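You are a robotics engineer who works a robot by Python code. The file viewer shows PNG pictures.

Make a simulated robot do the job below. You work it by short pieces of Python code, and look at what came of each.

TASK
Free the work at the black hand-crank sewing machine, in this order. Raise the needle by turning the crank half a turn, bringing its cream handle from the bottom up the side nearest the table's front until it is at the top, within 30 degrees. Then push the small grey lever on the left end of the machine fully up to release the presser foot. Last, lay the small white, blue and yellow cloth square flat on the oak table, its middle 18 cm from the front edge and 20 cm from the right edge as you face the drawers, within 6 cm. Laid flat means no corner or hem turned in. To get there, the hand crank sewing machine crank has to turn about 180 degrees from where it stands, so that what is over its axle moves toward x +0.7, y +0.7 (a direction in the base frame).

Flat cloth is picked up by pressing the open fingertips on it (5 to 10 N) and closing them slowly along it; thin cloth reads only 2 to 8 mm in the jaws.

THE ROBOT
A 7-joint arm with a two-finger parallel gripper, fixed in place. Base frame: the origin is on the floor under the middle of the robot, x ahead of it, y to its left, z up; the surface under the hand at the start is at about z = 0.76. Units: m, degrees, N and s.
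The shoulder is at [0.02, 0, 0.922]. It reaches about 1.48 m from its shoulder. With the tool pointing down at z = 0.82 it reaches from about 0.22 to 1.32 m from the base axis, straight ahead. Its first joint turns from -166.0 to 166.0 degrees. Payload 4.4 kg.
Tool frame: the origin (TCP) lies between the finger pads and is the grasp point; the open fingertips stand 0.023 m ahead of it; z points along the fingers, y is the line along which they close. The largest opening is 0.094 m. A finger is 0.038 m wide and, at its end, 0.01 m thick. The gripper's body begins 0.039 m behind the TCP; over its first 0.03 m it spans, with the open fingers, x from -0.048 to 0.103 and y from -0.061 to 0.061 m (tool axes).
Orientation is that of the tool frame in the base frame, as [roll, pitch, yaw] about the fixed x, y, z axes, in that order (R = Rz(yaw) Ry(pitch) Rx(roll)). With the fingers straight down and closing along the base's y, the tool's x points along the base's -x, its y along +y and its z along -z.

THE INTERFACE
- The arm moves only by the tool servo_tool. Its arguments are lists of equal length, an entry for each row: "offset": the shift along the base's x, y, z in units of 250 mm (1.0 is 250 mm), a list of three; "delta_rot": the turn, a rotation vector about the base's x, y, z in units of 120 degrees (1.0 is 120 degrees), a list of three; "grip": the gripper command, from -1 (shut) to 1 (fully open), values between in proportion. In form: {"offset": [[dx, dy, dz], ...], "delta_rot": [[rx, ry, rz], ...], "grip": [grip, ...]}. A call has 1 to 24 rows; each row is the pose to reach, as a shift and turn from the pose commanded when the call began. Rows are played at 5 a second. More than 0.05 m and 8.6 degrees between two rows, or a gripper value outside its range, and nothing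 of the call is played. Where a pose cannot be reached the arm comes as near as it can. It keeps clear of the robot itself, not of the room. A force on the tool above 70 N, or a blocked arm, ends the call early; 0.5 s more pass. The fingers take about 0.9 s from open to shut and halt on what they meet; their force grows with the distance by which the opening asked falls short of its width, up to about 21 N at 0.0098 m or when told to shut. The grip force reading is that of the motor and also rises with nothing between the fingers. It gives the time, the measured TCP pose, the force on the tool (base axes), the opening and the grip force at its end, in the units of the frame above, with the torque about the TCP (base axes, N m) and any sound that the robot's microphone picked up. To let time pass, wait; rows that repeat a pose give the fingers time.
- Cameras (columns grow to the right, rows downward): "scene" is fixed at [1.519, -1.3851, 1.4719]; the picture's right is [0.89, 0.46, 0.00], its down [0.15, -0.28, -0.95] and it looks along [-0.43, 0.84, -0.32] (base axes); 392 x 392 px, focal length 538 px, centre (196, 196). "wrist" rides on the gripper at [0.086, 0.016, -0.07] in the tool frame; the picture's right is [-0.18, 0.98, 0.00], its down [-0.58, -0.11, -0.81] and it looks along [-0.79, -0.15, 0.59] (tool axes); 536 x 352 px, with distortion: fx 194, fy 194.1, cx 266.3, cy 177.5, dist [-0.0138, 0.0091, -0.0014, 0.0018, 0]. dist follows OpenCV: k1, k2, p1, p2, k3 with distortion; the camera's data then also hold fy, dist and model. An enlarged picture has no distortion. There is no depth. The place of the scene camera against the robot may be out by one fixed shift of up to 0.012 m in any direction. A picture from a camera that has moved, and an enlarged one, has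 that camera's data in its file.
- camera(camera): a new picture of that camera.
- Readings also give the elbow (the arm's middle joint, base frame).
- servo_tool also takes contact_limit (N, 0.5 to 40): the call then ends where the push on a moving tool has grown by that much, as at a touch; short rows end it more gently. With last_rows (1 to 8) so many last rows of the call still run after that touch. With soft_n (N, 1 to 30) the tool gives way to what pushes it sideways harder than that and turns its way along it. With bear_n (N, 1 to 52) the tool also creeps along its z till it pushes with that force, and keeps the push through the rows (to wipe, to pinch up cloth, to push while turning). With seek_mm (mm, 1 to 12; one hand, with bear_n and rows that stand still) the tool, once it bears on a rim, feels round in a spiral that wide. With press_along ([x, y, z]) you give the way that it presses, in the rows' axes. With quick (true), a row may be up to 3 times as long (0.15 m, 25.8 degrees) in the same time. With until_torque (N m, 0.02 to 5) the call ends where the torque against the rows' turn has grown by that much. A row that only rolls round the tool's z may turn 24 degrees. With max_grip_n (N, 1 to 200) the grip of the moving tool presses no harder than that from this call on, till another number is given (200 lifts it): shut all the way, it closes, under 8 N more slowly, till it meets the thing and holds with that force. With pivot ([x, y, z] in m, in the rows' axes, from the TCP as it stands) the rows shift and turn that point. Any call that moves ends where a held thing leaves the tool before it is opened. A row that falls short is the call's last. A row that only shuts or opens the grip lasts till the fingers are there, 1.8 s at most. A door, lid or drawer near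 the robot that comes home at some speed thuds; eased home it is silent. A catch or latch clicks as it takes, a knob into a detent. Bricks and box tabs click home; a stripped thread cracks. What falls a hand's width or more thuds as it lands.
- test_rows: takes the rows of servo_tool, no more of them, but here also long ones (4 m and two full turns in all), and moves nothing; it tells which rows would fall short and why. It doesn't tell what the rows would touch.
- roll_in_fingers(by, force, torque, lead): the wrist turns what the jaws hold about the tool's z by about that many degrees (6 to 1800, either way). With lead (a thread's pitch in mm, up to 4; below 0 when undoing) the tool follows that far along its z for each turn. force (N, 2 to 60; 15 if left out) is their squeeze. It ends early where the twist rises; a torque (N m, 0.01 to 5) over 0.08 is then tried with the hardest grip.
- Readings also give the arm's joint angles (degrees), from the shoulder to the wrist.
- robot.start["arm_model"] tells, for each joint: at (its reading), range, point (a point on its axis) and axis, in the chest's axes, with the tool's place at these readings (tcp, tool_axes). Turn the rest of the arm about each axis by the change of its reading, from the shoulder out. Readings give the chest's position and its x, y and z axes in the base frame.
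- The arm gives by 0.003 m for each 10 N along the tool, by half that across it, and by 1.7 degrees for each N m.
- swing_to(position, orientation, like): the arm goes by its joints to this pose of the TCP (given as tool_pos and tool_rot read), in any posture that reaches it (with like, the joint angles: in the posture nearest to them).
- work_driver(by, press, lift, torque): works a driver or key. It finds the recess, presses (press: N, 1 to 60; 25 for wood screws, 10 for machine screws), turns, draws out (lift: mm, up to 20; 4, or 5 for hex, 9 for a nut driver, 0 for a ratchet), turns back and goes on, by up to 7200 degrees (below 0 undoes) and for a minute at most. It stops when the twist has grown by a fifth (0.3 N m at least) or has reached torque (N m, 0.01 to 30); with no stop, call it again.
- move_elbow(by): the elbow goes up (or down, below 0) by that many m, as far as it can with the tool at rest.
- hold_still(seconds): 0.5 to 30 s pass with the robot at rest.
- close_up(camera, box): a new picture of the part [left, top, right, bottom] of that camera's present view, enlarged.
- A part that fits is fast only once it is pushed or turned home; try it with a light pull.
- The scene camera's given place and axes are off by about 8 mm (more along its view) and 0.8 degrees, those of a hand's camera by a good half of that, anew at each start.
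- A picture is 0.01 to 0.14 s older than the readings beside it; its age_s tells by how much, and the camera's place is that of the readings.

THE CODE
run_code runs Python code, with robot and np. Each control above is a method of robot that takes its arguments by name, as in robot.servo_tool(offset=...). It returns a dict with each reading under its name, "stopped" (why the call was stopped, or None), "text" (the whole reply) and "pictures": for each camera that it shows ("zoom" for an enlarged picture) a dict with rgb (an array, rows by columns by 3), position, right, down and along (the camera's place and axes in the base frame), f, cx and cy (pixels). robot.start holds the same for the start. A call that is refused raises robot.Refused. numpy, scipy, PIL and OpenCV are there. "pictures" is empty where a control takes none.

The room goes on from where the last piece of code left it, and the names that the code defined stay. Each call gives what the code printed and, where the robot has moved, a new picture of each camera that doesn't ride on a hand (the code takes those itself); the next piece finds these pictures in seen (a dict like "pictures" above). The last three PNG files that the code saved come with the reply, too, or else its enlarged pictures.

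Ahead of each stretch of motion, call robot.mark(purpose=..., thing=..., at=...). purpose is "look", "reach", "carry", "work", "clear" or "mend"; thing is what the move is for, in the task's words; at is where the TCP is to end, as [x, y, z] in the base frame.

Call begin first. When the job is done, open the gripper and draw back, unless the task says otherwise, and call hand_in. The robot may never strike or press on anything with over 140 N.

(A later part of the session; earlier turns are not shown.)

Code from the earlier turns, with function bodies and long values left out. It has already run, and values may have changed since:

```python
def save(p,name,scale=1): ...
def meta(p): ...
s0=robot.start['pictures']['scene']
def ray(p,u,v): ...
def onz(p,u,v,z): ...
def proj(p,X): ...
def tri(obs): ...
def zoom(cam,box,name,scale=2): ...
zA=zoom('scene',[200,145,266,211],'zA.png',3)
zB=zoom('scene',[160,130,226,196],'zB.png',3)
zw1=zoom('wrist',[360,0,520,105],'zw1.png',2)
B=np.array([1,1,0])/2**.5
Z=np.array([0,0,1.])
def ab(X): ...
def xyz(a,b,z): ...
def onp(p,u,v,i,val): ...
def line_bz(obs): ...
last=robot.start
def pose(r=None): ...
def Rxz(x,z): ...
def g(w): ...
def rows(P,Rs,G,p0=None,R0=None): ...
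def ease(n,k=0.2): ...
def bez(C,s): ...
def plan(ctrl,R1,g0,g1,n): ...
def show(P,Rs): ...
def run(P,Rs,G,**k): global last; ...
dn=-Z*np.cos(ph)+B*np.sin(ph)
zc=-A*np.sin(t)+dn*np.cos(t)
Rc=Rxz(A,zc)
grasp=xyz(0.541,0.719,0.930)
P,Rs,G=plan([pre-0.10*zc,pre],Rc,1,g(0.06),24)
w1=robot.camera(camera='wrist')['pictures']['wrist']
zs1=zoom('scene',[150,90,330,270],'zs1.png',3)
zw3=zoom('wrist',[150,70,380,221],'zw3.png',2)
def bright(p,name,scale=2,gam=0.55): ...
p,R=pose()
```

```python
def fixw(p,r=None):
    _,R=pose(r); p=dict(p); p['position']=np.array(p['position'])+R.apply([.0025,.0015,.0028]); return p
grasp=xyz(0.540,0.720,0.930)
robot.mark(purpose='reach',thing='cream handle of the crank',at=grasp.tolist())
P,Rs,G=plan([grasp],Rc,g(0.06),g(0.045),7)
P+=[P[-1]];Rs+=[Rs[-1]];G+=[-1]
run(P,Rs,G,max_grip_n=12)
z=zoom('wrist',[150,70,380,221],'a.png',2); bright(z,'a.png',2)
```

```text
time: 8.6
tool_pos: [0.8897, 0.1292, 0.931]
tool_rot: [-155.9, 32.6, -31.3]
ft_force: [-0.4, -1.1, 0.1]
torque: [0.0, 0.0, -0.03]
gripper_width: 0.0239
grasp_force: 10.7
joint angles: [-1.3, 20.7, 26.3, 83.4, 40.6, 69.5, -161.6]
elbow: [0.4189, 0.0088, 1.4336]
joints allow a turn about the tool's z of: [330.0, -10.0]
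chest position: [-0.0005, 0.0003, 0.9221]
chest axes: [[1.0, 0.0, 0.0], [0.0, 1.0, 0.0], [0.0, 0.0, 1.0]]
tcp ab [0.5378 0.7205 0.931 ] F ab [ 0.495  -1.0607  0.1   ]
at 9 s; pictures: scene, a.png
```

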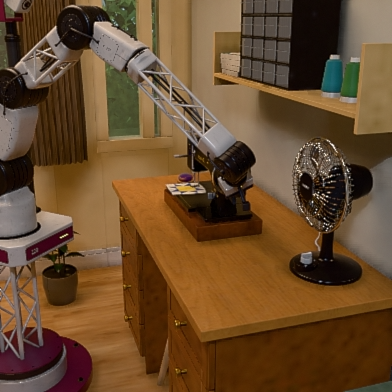

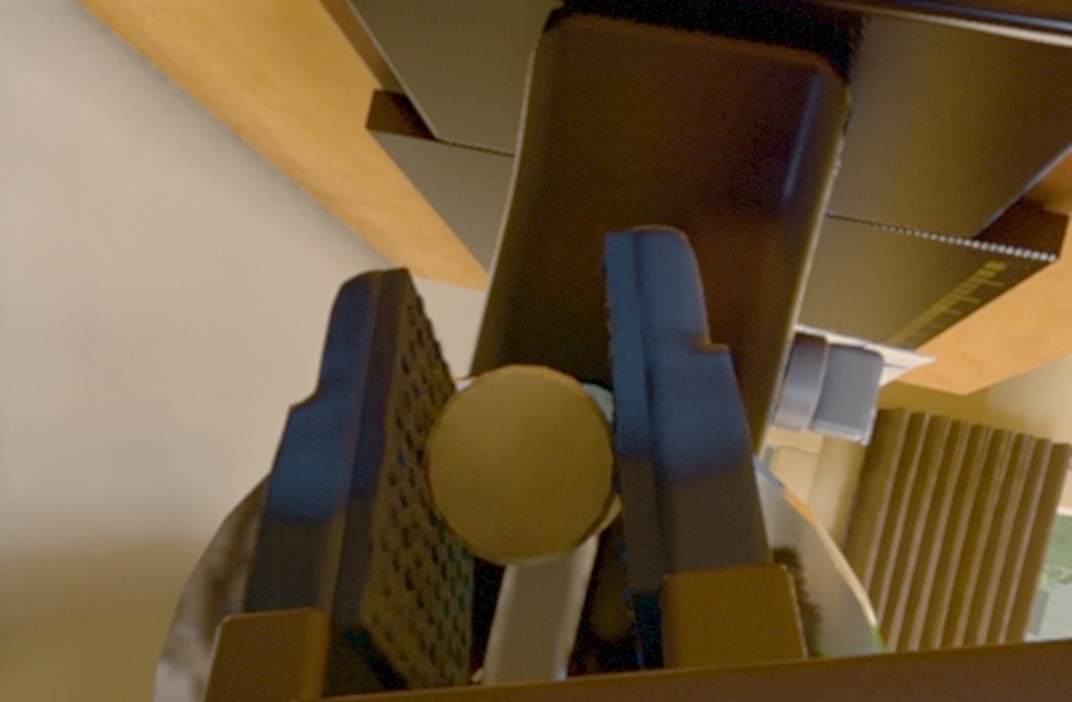

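```python
p0,R0=pose(); r=0.0495
th=ease(24,0.1)*np.pi
P=[p0+xyz(0,-r*np.sin(x),r*(1-np.cos(x))) for x in th]
robot.mark(purpose='work',thing='crank of the sewing machine',at=P[-1].tolist())
pc0=p0.copy()
run(P,[R0]*24,[-1]*24,contact_limit=18)
w=robot.camera(camera='wrist')['pictures']['wrist']; bright(w,'a.png',2)
zB2=zoom('scene',[160,125,260,225],'b.png',3)
```

```text
time: 12.5
tool_pos: [0.8541, 0.0937, 0.9735]
tool_rot: [-155.5, 32.4, -31.6]
ft_force: [-3.2, 0.2, 2.4]
torque: [0.07, -0.12, -0.06]
gripper_width: 0.0235
grasp_force: 12.7
joint angles: [1.0, 15.7, 26.4, 87.0, 39.7, 71.2, -162.3]
elbow: [0.3757, -0.0065, 1.4639]
joints allow a turn about the tool's z of: [330.0, -10.0]
chest position: [-0.0005, 0.0003, 0.9221]
chest axes: [[1.0, 0.0, 0.0], [0.0, 1.0, 0.0], [0.0, 0.0, 1.0]]
stopped in row 13: the force on the tool changed by as much as was asked; the commanded pose now lies on the row's line, as far along as the tool got
tcp ab [0.5377 0.6702 0.9735] F ab [-2.4042 -2.1213  2.4   ]
at 13 s; pictures: scene, a.png, b.png
```

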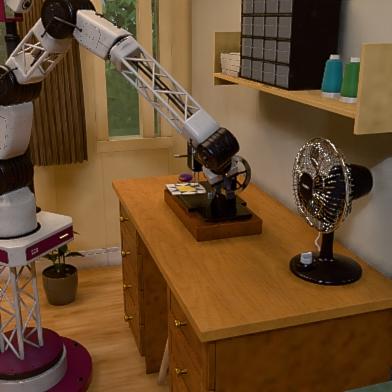

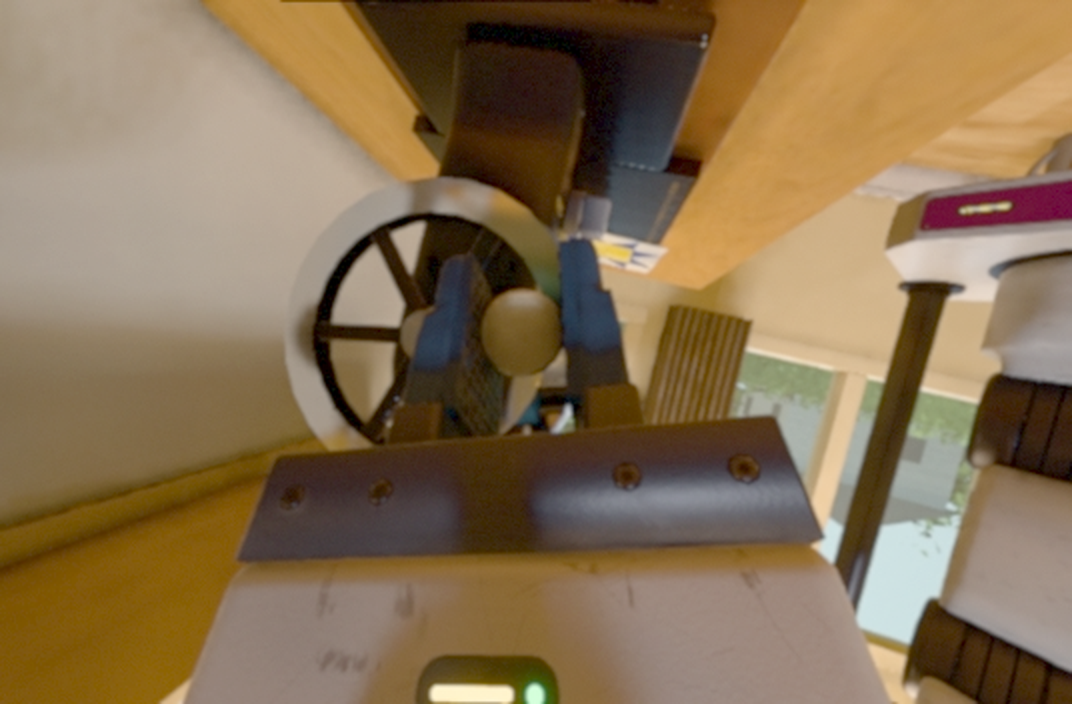

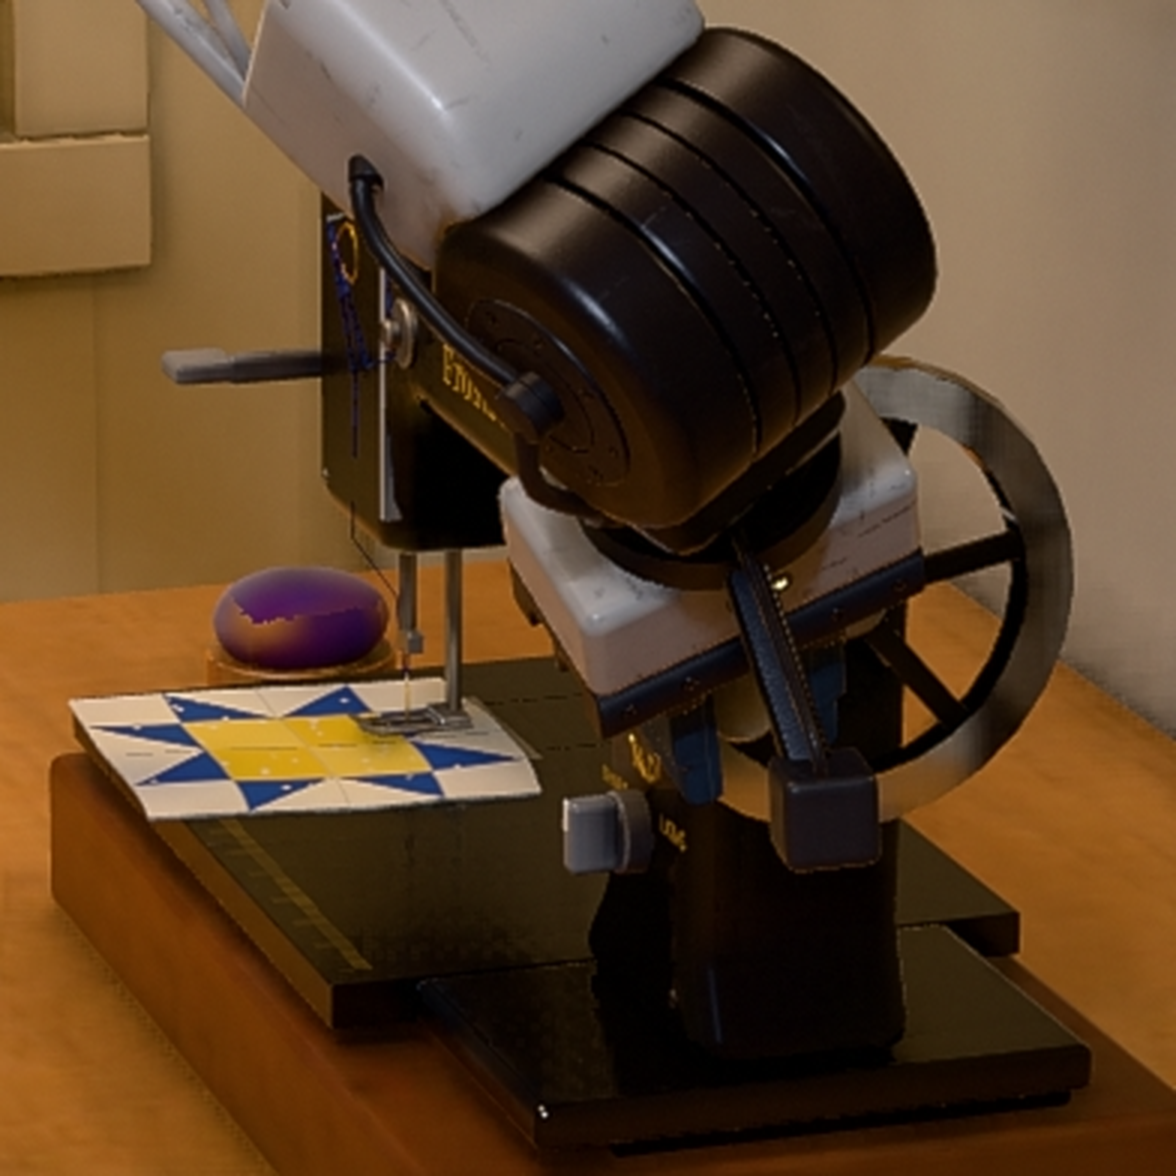

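```python
w2=fixw(w)
p0,R0=pose(); r=0.0512; t0=np.radians(80.5)
th=t0+ease(18,0.15)*(np.pi-t0)
P=[p0+xyz(0,-r*(np.sin(x)-np.sin(t0))-0.001*np.sin(x),r*(np.cos(t0)-np.cos(x))) for x in th]
robot.mark(purpose='work',thing='crank of the sewing machine',at=P[-1].tolist())
run(P,[R0]*18,[-1]*18,contact_limit=25)
w=robot.camera(camera='wrist')['pictures']['wrist']; bright(w,'a.png',2)
zB3=zoom('scene',[160,125,260,225],'b.png',3)
```

```text
time: 14.9
tool_pos: [0.8558, 0.0924, 1.0059]
tool_rot: [-156.0, 32.5, -31.7]
ft_force: [-4.5, -1.5, 2.7]
torque: [0.05, 0.02, -0.07]
gripper_width: 0.0238
grasp_force: 12.8
joint angles: [0.9, 14.8, 25.5, 86.6, 39.0, 73.0, -160.5]
elbow: [0.3626, -0.0035, 1.4781]
joints allow a turn about the tool's z of: [330.0, -10.0]
chest position: [-0.0005, 0.0003, 0.9221]
chest axes: [[1.0, 0.0, 0.0], [0.0, 1.0, 0.0], [0.0, 0.0, 1.0]]
stopped in row 9: the force on the tool changed by as much as was asked; the commanded pose now lies on the row's line, as far along as the tool got
tcp ab [0.5398 0.6705 1.0059] F ab [-2.1213 -4.2426  2.7   ]
at 15 s; pictures: scene, a.png, b.png
```

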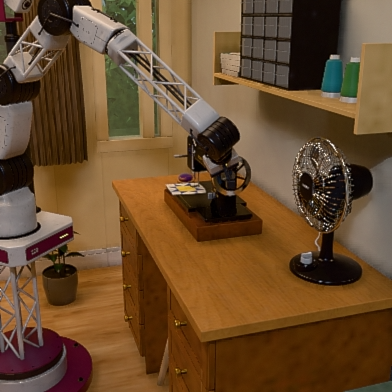

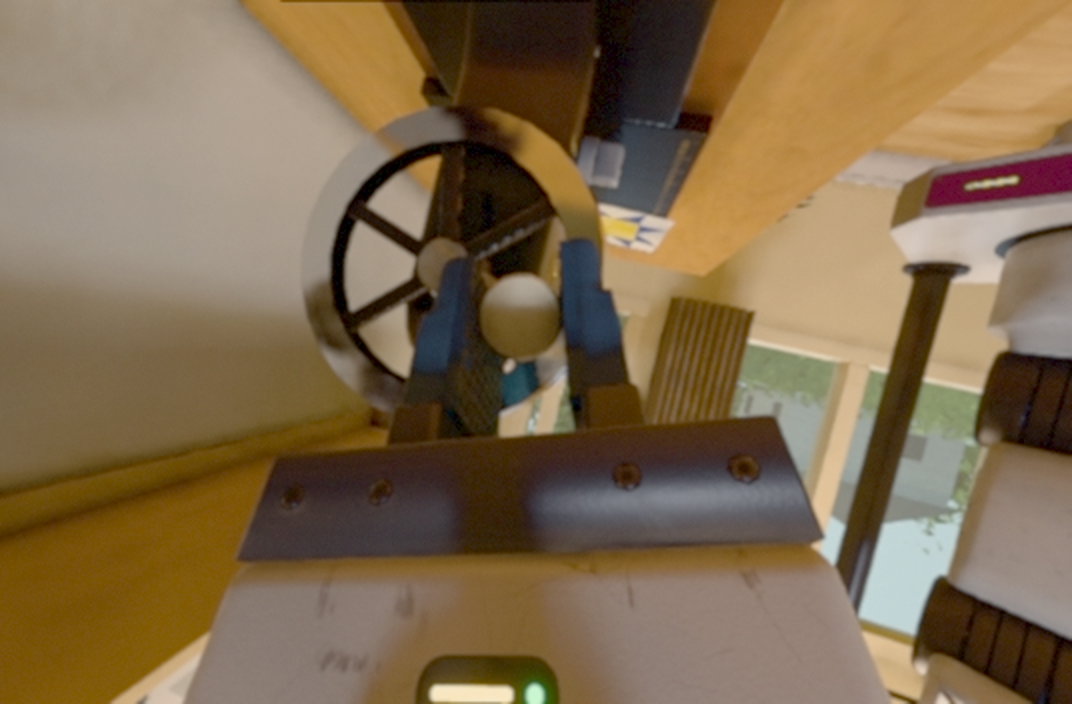

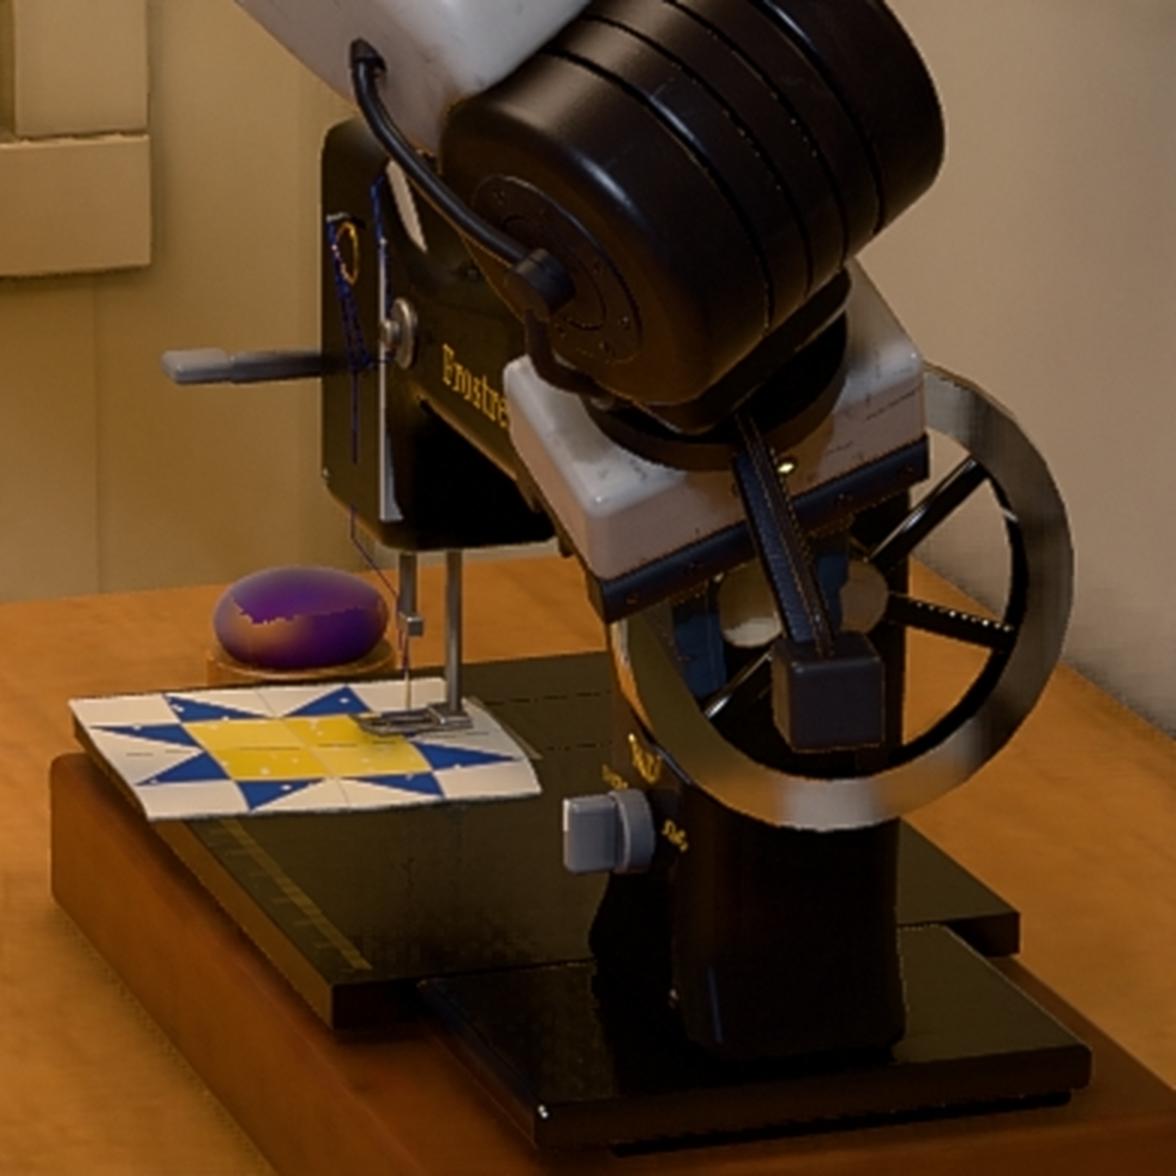

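```python
w3=fixw(w)
z3=fixw(zoom('wrist',[130,40,390,211],'a.png',3)); bright(z3,'a.png',3)
w1f=fixw(w1); zw3f=fixw(zw3)
X,e=tri([(zw3f,762/3,657/3),(w3,443/2,264/2)]); print('hub',ab(X),e)
for nm,p,u,v in (('w1',zw3f,784/3,195/3),('w2',w2,521/2,331/2),('w3',w3,520/2,316/2)):
    print(nm,ab(p['position']),onp(p,u,v,0,0.551),onp(p,u,v,0,0.545))
```

```text
hub [0.4977 0.7211 0.9783] [0.0003, 0.0003]
w1 [0.696  0.68   0.9849] [0.551  0.7196 0.9299] [0.545  0.7213 0.9276]
w2 [0.6496 0.6515 0.9711] [0.551  0.6715 0.9681] [0.545  0.6727 0.9679]
w3 [0.6493 0.6517 1.0026] [0.551  0.6729 0.9958] [0.545  0.6742 0.9954]
at 15 s; pictures: a.png
```

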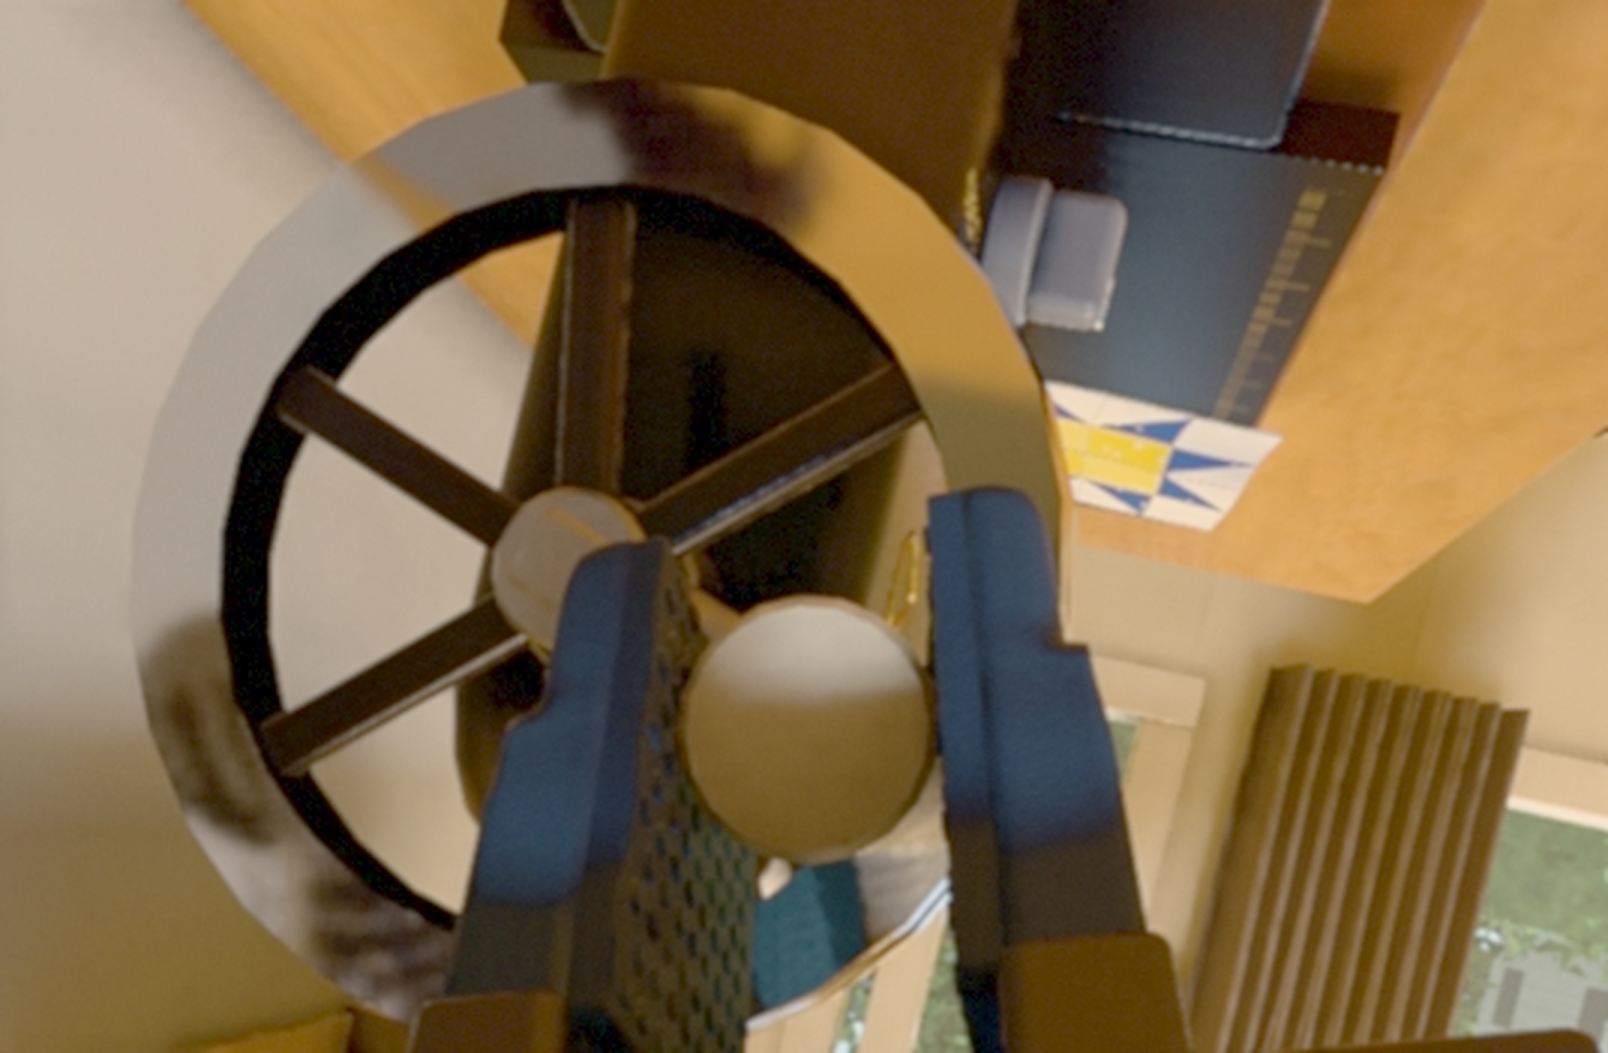

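```python
p0,R0=pose(); r=0.0505; t0=np.radians(110)
th=t0+ease(16,0.15)*(np.pi-t0)
roll=lambda d: 0.011*(d if d<0.6 else 0.6+(d-0.6)*0.4)
P=[p0+xyz(0,-r*(np.sin(x)-np.sin(t0)),r*(np.cos(t0)-np.cos(x)))-dn*roll(x-t0) for x in th]
robot.mark(purpose='work',thing='crank of the sewing machine',at=P[-1].tolist())
run(P,[R0]*16,[-1]*16,contact_limit=25)
w4=fixw(robot.camera(camera='wrist')['pictures']['wrist']); bright(w4,'a.png',2)
zB4=zoom('scene',[160,125,260,225],'b.png',3)
```

```text
time: 18.3
tool_pos: [0.8865, 0.1234, 1.0435]
tool_rot: [-156.6, 32.7, -32.1]
ft_force: [-4.4, -2.1, 0.6]
torque: [-0.18, 0.18, -0.04]
gripper_width: 0.0238
grasp_force: 12.6
joint angles: [-1.1, 16.5, 23.3, 82.6, 38.5, 75.6, -155.9]
elbow: [0.3727, 0.0042, 1.4729]
joints allow a turn about the tool's z of: [330.0, -10.0]
chest position: [-0.0005, 0.0003, 0.9221]
chest axes: [[1.0, -0.0001, 0.0], [0.0001, 1.0, 0.0], [0.0, 0.0, 1.0]]
tcp ab [0.5396 0.7141 1.0435] F ab [-1.6263 -4.5962  0.6   ]
at 18 s; pictures: scene, a.png, b.png
```

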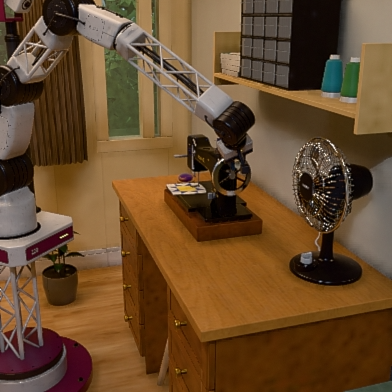

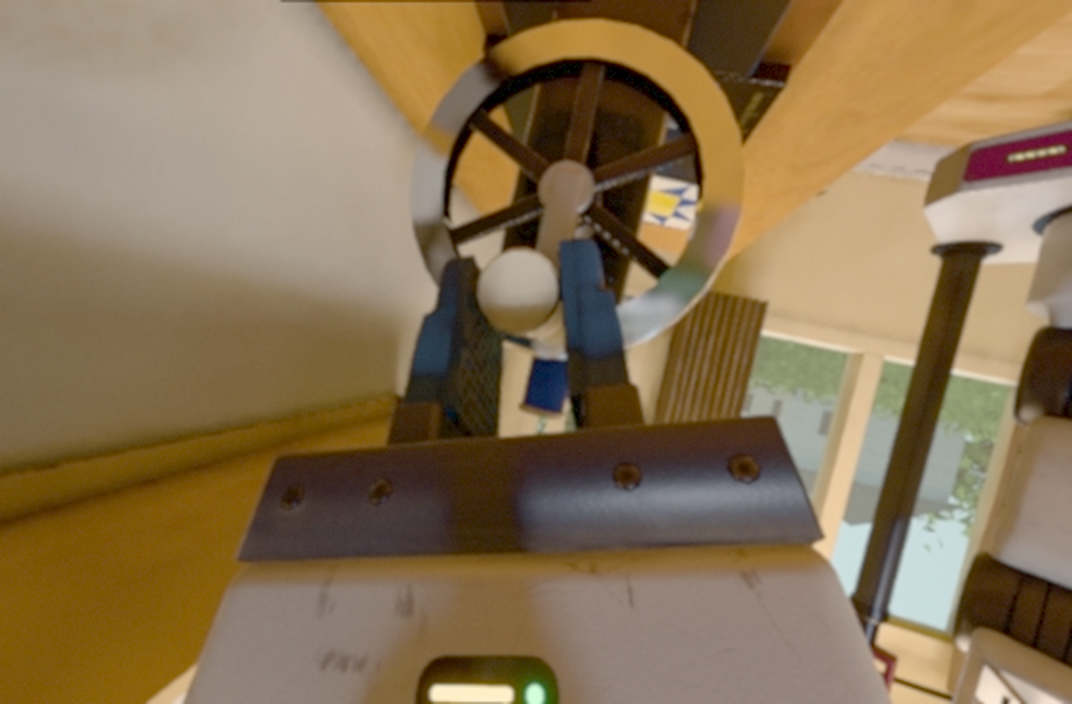

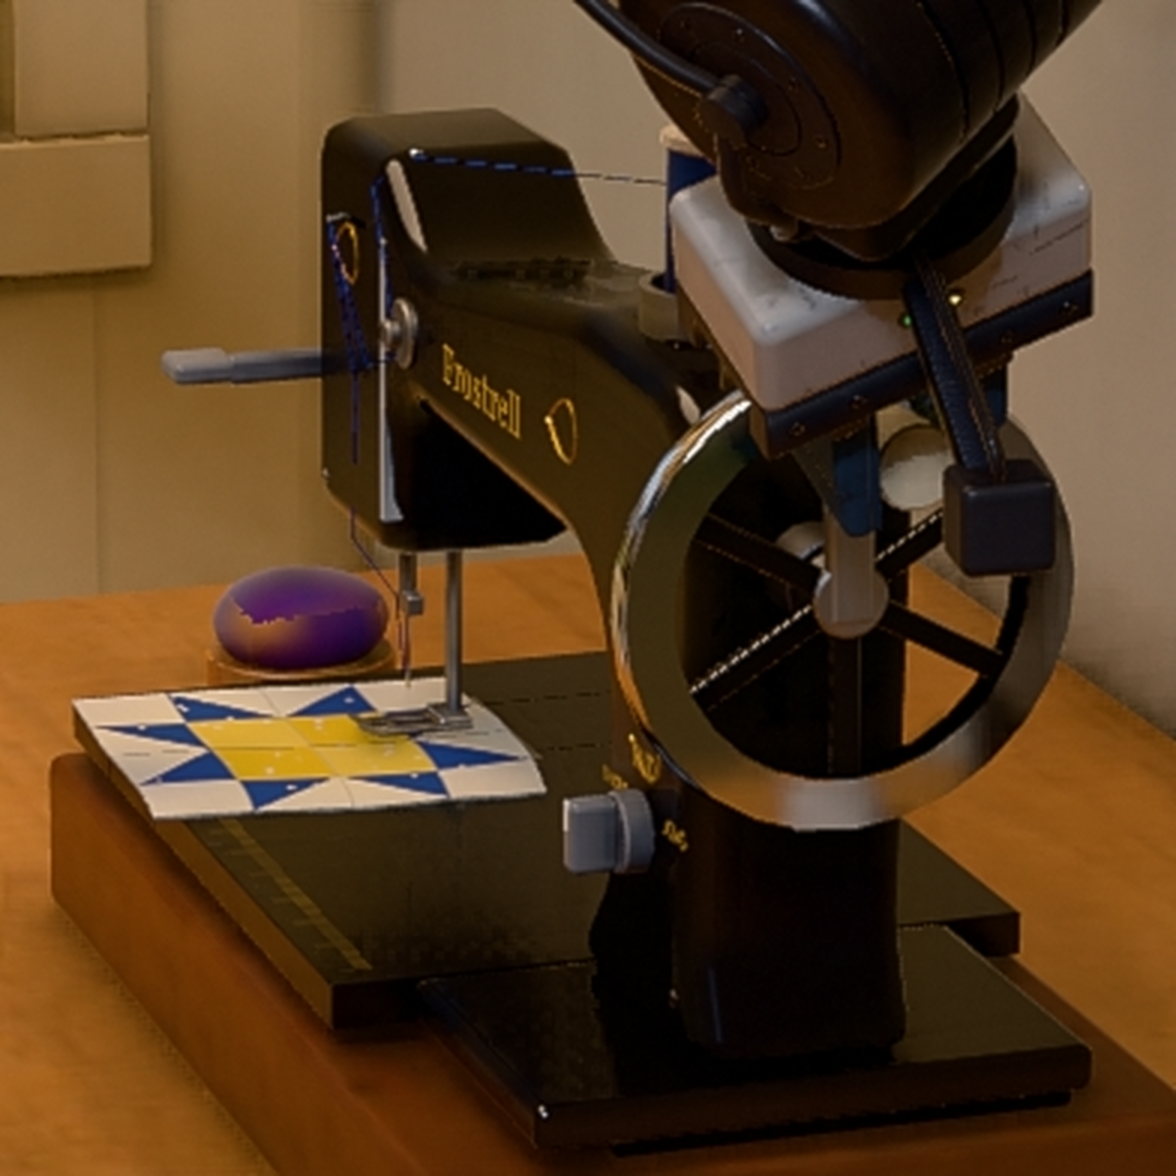

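```python
print('handle',onp(w4,518/2,290/2,0,.549),'hub',onp(w4,566/2,187/2,0,.498))
for n,o in dict(cFR=[(z3,1283/3,436/3),(zB3,148/3,819/3)],cFL=[(z3,1211/3,530/3),(zB3,70/3,700/3)],bedFR=[(z3,1386/3,167/3),(zB3,331/3,987/3)],tFL=[(z3,1368/3,603/3),(s0,337/3,544/3)]).items():
    X,e=tri(o);print(n,ab(X),e)
print('base top FR',onp(zs1,310/3,903/3,1,.604),'base top FL',onp(zB3,52/3,760/3,1,.604))
for zz in (.822,.826,.83):
  print(zz)
  for n,(u,v) in dict(cFR=(153,818),cFL=(73,700),cBR=(546,792),cBL=(445,678),bedFR=(331,987),bedBR=(1019,912),foot=(370,728),bar=(455,722)).items(): print('  ',n,onp(zB4,u/3,v/3,2,zz))
for a in (.08,.1,.12):
  print(a,'lever tip',onp(zB,255/3,468/3,0,a),'shaft',onp(zB,470/3,460/3,0,a),'w',onp(zw3f,1040/3,678/3,0,a),'headfront',onp(zB,488/3,640/3,0,a),onp(zB,488/3,130/3,0,a))
```

```text
handle [0.549  0.7189 1.0289] hub [0.498  0.7215 0.9781]
cFR [0.1915 0.6018 0.8287] [0.0021, 0.0021]
cFL [0.0623 0.6097 0.8293] [0.0023, 0.0023]
bedFR [0.361  0.612  0.8289] [0.0022, 0.0022]
tFL [-0.3184  0.4542  0.7468] [0.0022, 0.0022]
base top FR [0.487  0.604  0.8076] base top FL [0.0584 0.604  0.8097]
0.822
   cFR [0.1651 0.6102 0.822 ]
   cFL [0.0323 0.6185 0.822 ]
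   cBR [0.1786 0.7408 0.822 ]
   cBL [0.0471 0.7486 0.822 ]
   bedFR [0.3372 0.618  0.822 ]
   bedBR [0.3373 0.8422 0.822 ]
   foot [0.0942 0.7064 0.822 ]
   bar [0.0966 0.7361 0.822 ]
0.826
   cFR [0.1767 0.6071 0.826 ]
   cFL [0.0447 0.6153 0.826 ]
   cBR [0.1901 0.7368 0.826 ]
   cBL [0.0594 0.7446 0.826 ]
   bedFR [0.3478 0.6148 0.826 ]
   bedBR [0.3479 0.8376 0.826 ]
   foot [0.1062 0.7027 0.826 ]
   bar [0.1086 0.7321 0.826 ]
0.83
   cFR [0.1883 0.6039 0.83  ]
   cFL [0.0572 0.6121 0.83  ]
   cBR [0.2017 0.7328 0.83  ]
   cBL [0.0718 0.7405 0.83  ]
   bedFR [0.3583 0.6116 0.83  ]
   bedBR [0.3584 0.833  0.83  ]
   foot [0.1183 0.6989 0.83  ]
   bar [0.1207 0.7282 0.83  ]
0.08 lever tip [0.08   0.6409 0.9498] shaft [0.08   0.6902 0.9477] w [0.08   0.6804 0.944 ] headfront [0.08   0.6942 0.9062] [0.08   0.6948 1.0216]
0.1 lever tip [0.1    0.6354 0.9551] shaft [0.1    0.6842 0.953 ] w [0.1    0.6804 0.9453] headfront [0.1    0.6881 0.9119] [0.1    0.6887 1.0262]
0.12 lever tip [0.12   0.6299 0.9603] shaft [0.12   0.6782 0.9584] w [0.12   0.6804 0.9467] headfront [0.12   0.682  0.9177] [0.12   0.6826 1.0308]
at 18 s; pictures: none, as the robot has not moved
```

```python
sl=np.radians(30)
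zl=B*np.cos(sl)-Z*np.sin(sl); Rl=Rxz(-Z,zl)
corner=Rl.apply([-.019,0,.023]); print(ab(corner))
preL=xyz(.072,.612,.922)-corner
p0,R0=pose(); out=p0-0.045*zc
sv=last; last=dict(tool_pos=out,tool_rot=sv['tool_rot'])
P,Rs,G=plan([xyz(.58,.52,1.11),xyz(.14,.47,.95),preL],Rl,g(.05),-1,24); show(P[1::2],Rs[1::2]); last=sv
print(max(np.linalg.norm(np.diff(P,axis=0),axis=1)))
print(robot.test_rows(**rows(P,Rs,G))['text'])
print(robot.test_rows(**rows(P[1::2]+[preL+xyz(0,.04,0),preL+xyz(0,.07,.09)],Rs[1::2]+[Rl]*2,[0]*14))['text'])
```

```text
[-0.      0.0294  0.005 ]
tcp [0.5657 0.6899 1.0799] wrist [0.6671 0.6375 1.2152] cam [0.6871 0.6704 1.073 ]
tcp [0.5595 0.6572 1.0823] wrist [0.6606 0.5947 1.2134] cam [0.6781 0.6265 1.0706]
tcp [0.5311 0.6134 1.0779] wrist [0.6296 0.5352 1.2025] cam [0.643  0.5659 1.059 ]
tcp [0.4826 0.577  1.065 ] wrist [0.5757 0.4833 1.1829] cam [0.5848 0.5135 1.0389]
tcp [0.4203 0.5497 1.0456] wrist [0.5052 0.4417 1.1571] cam [0.51   0.4719 1.013 ]
tcp [0.3497 0.5318 1.0219] wrist [0.424  0.4108 1.1276] cam [0.4245 0.4418 0.9836]
tcp [0.2764 0.5234 0.9961] wrist [0.338  0.3913 1.0966] cam [0.3343 0.4237 0.9529]
tcp [0.206  0.5248 0.9704] wrist [0.253  0.3837 1.0664] cam [0.2455 0.4181 0.9234]
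tcp [0.1441 0.5362 0.9469] wrist [0.1752 0.3885 1.0393] cam [0.1641 0.4254 0.8971]
tcp [0.0976 0.5569 0.9283] wrist [0.1122 0.4052 1.0182] cam [0.0982 0.445  0.877 ]
tcp [0.0769 0.5755 0.9194] wrist [0.0806 0.4224 1.0081] cam [0.0651 0.4643 0.8678]
tcp [0.072  0.5826 0.917 ] wrist [0.072  0.4293 1.0055] cam [0.056  0.472  0.8654]
0.039193145539260406
every row is in reach
every row is in reach
at 18 s; pictures: scene
```

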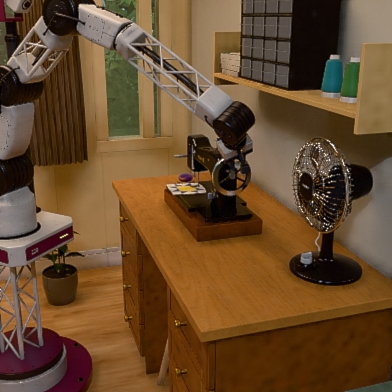

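```python
robot.mark(purpose='clear',thing='cream handle of the crank',at=out.tolist())
p0,R0=pose()
P=[p0]+[p0+(out-p0)*s for s in ease(4)]
run(P,[R0]*5,[g(.05)]*5)
w5=fixw(robot.camera(camera='wrist')['pictures']['wrist'])
robot.mark(purpose='reach',thing='small grey lever',at=preL.tolist())
P,Rs,G=plan([xyz(.58,.52,1.11),xyz(.14,.47,.95),preL],Rl,g(.05),-1,24)
G=np.clip(G,-1,1)
run(P,Rs,G,max_grip_n=200)
w6=fixw(robot.camera(camera='wrist')['pictures']['wrist']); bright(w6,'a.png',3,.7)
zB6=zoom('scene',[140,115,260,235],'b.png',3)
```

```text
time: 20.9
tool_pos: [0.8965, 0.0982, 1.0789]
tool_rot: [-156.1, 32.3, -31.8]
ft_force: [0.4, 0.3, -0.4]
torque: [-0.01, 0.0, -0.02]
gripper_width: 0.0498
grasp_force: 0.0
joint angles: [0.6, 16.5, 22.1, 81.0, 37.8, 78.5, -155.6]
elbow: [0.3658, -0.0039, 1.4813]
joints allow a turn about the tool's z of: [320.0, -10.0]
chest position: [-0.0005, 0.0003, 0.9221]
chest axes: [[1.0, 0.0, 0.0], [0.0, 1.0, 0.0], [0.0, 0.0, 1.0]]
tcp ab [0.5645 0.7034 1.0789] F ab [ 0.0707  0.495  -0.4   ]
time: 26.2
tool_pos: [0.4625, 0.36, 0.9169]
tool_rot: [-179.5, 60.4, -134.4]
ft_force: [-0.9, -0.2, 0.3]
torque: [-0.01, 0.01, 0.01]
gripper_width: 0.0001
grasp_force: 16.3
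joint angles: [-37.0, -46.2, 74.5, 109.1, 158.7, 18.8, -164.0]
elbow: [-0.0091, -0.0271, 1.43]
joints allow a turn about the tool's z of: [340.0, -40.0]
chest position: [-0.0005, 0.0003, 0.9221]
chest axes: [[1.0, 0.0, 0.0], [0.0, 1.0, 0.0], [0.0, 0.0, 1.0]]
tcp ab [0.0725 0.5816 0.9169] F ab [-0.495  -0.7778  0.3   ]
at 26 s; pictures: scene, a.png, b.png
```

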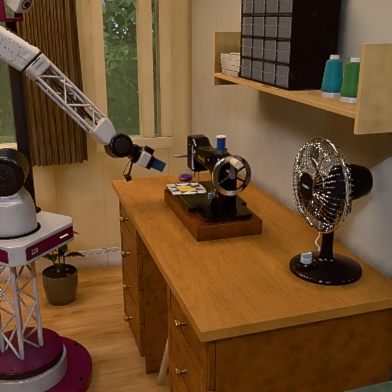

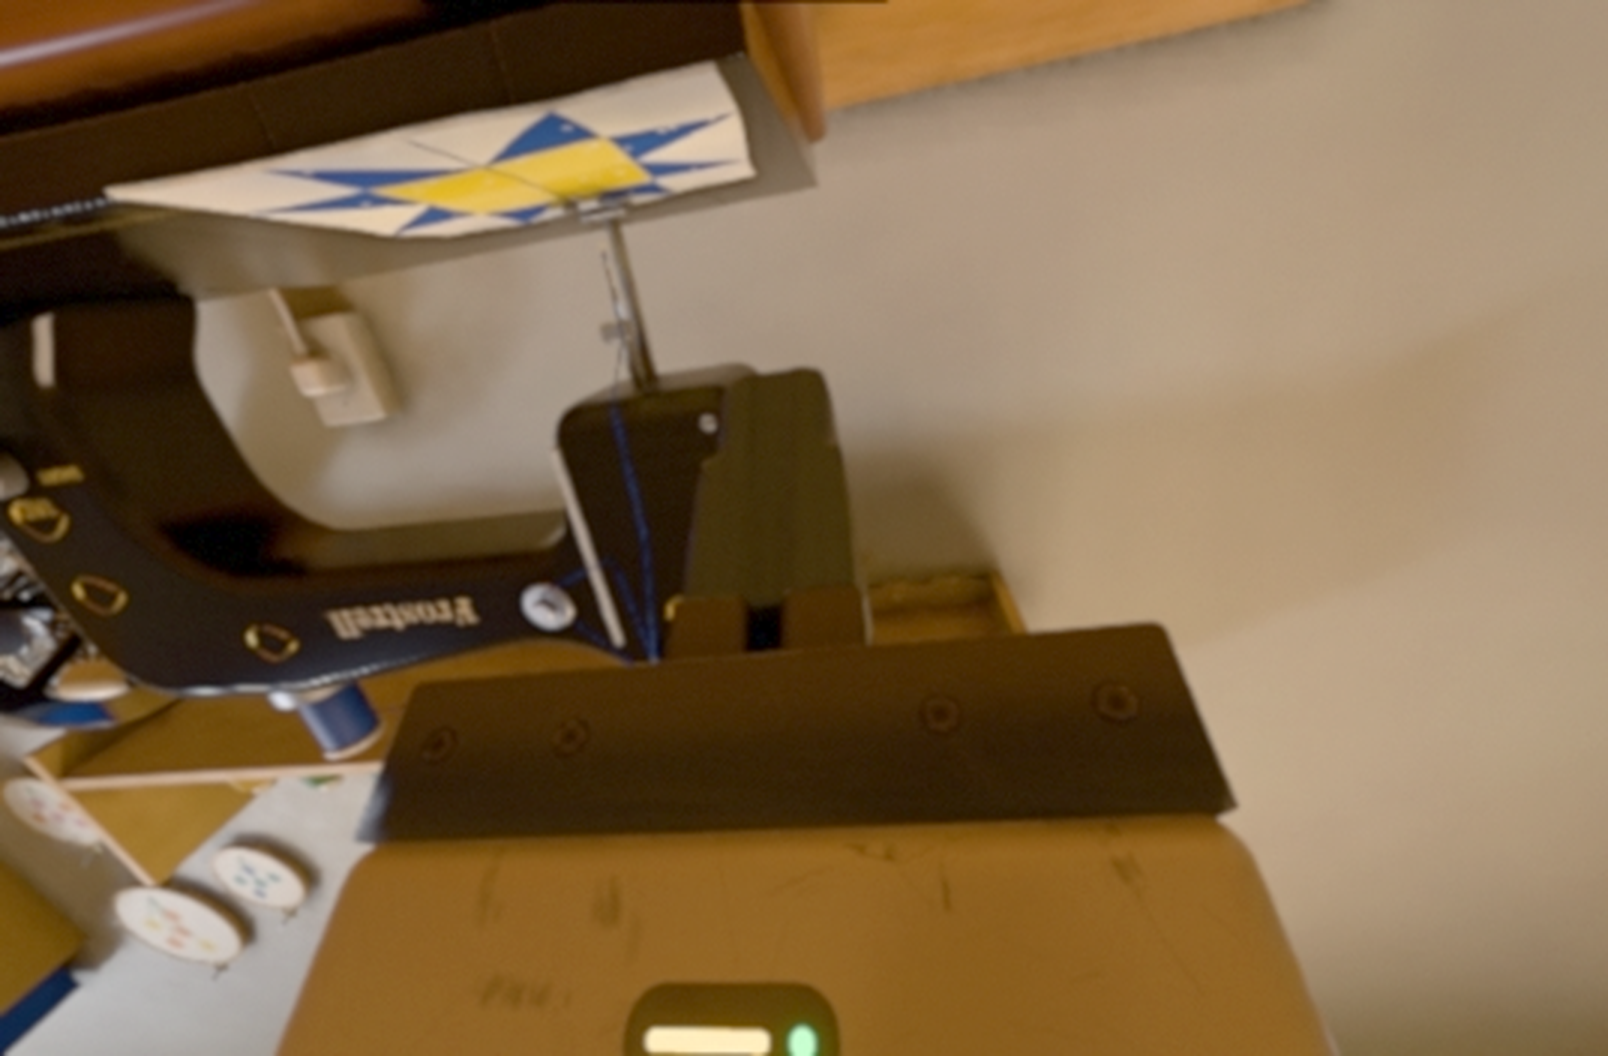

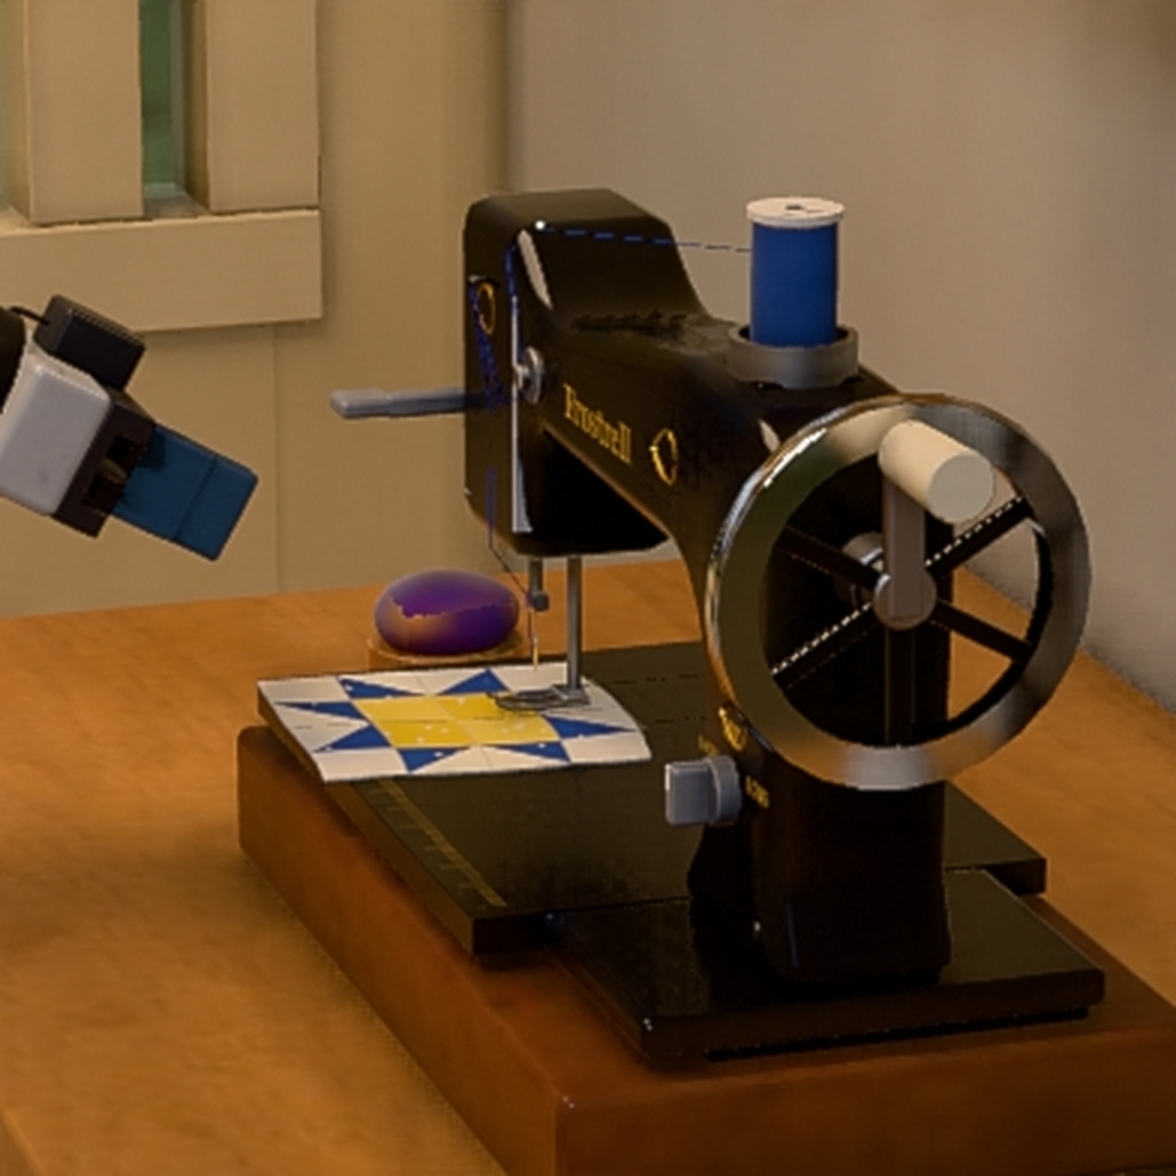

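```python
z6=fixw(zoom('wrist',[150,90,370,235],'a.png',3)); bright(z6,'a.png',3,.6)
zL=zoom('scene',[150,125,216,191],'b.png',3)
for n,o in dict(screw=[(w6,708/3,423/3),(zB,492/3,630/3)],cFR=[(w6,104/3,192/3),(zB6,325/3,782/3)],cFL=[(w6,715/3,62/3),(zB6,259/3,682/3)],cBL=[(w6,755/3,176/3),(zB6,568/3,663/3)],cBR=[(w6,345/3,235/3),(zB6,652/3,758/3)],bar=[(w6,612/3,218/3),(zB6,574/3,690/3)],tension=[(w6,545/3,607/3),(zB,585/3,415/3)],bedFL=[(w6,745/3,52/3),(zB6,258/3,680/3)]).items():
    X,e=tri(o);print(n,ab(X),e)
print('cFR w',ab(tri([(w6,104/3,192/3),(z3,1283/3,436/3)])[0]),ab(tri([(w6,715/3,62/3),(z3,1211/3,530/3)])[0]))
p,R=pose()
for q in ((-.019,-.01,.023),(-.019,.01,.023),(.019,-.01,.023)): print(ab(p+R.apply(q)),proj(zL,p+R.apply(q))*3)
for a in (.045,.055,.065,.075,.085): print(a,proj(z6,xyz(a,.645,.945))*3,proj(z6,xyz(a,.72,.945))*3)
```

```text
screw [0.1145 0.6849 0.917 ] [0.0012, 0.0012]
cFR [0.2037 0.6007 0.8351] [0.0009, 0.0009]
cFL [0.0765 0.6079 0.8356] [0.0002, 0.0002]
cBL [0.0903 0.735  0.8356] [0.0003, 0.0003]
cBR [0.2474 0.7154 0.838 ] [0.008, 0.008]
bar [0.1445 0.7199 0.8418] [0.0002, 0.0002]
tension [0.2009 0.6796 0.9852] [0.0023, 0.0023]
bedFL [0.071  0.609  0.8348] [0.0002, 0.0002]
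cFR w [0.2088 0.6045 0.834 ] [0.0777 0.6111 0.833 ]
[0.0824 0.611  0.9221] [306.1092 693.0462]
[0.0624 0.6109 0.922 ] [282.5142 670.9447]
[0.0826 0.5922 0.8891] [226.2695 845.5051]
0.045 [1139.1139  600.0104] [1099.803   432.1419]
0.055 [1059.5994  608.392 ] [1042.4346  439.2286]
0.065 [981.4003 616.635 ] [985.7553 446.2302]
0.075 [904.4845 624.7428] [929.7529 453.1482]
0.085 [828.8204 632.7186] [874.4153 459.984 ]
at 26 s; pictures: a.png, b.png
```

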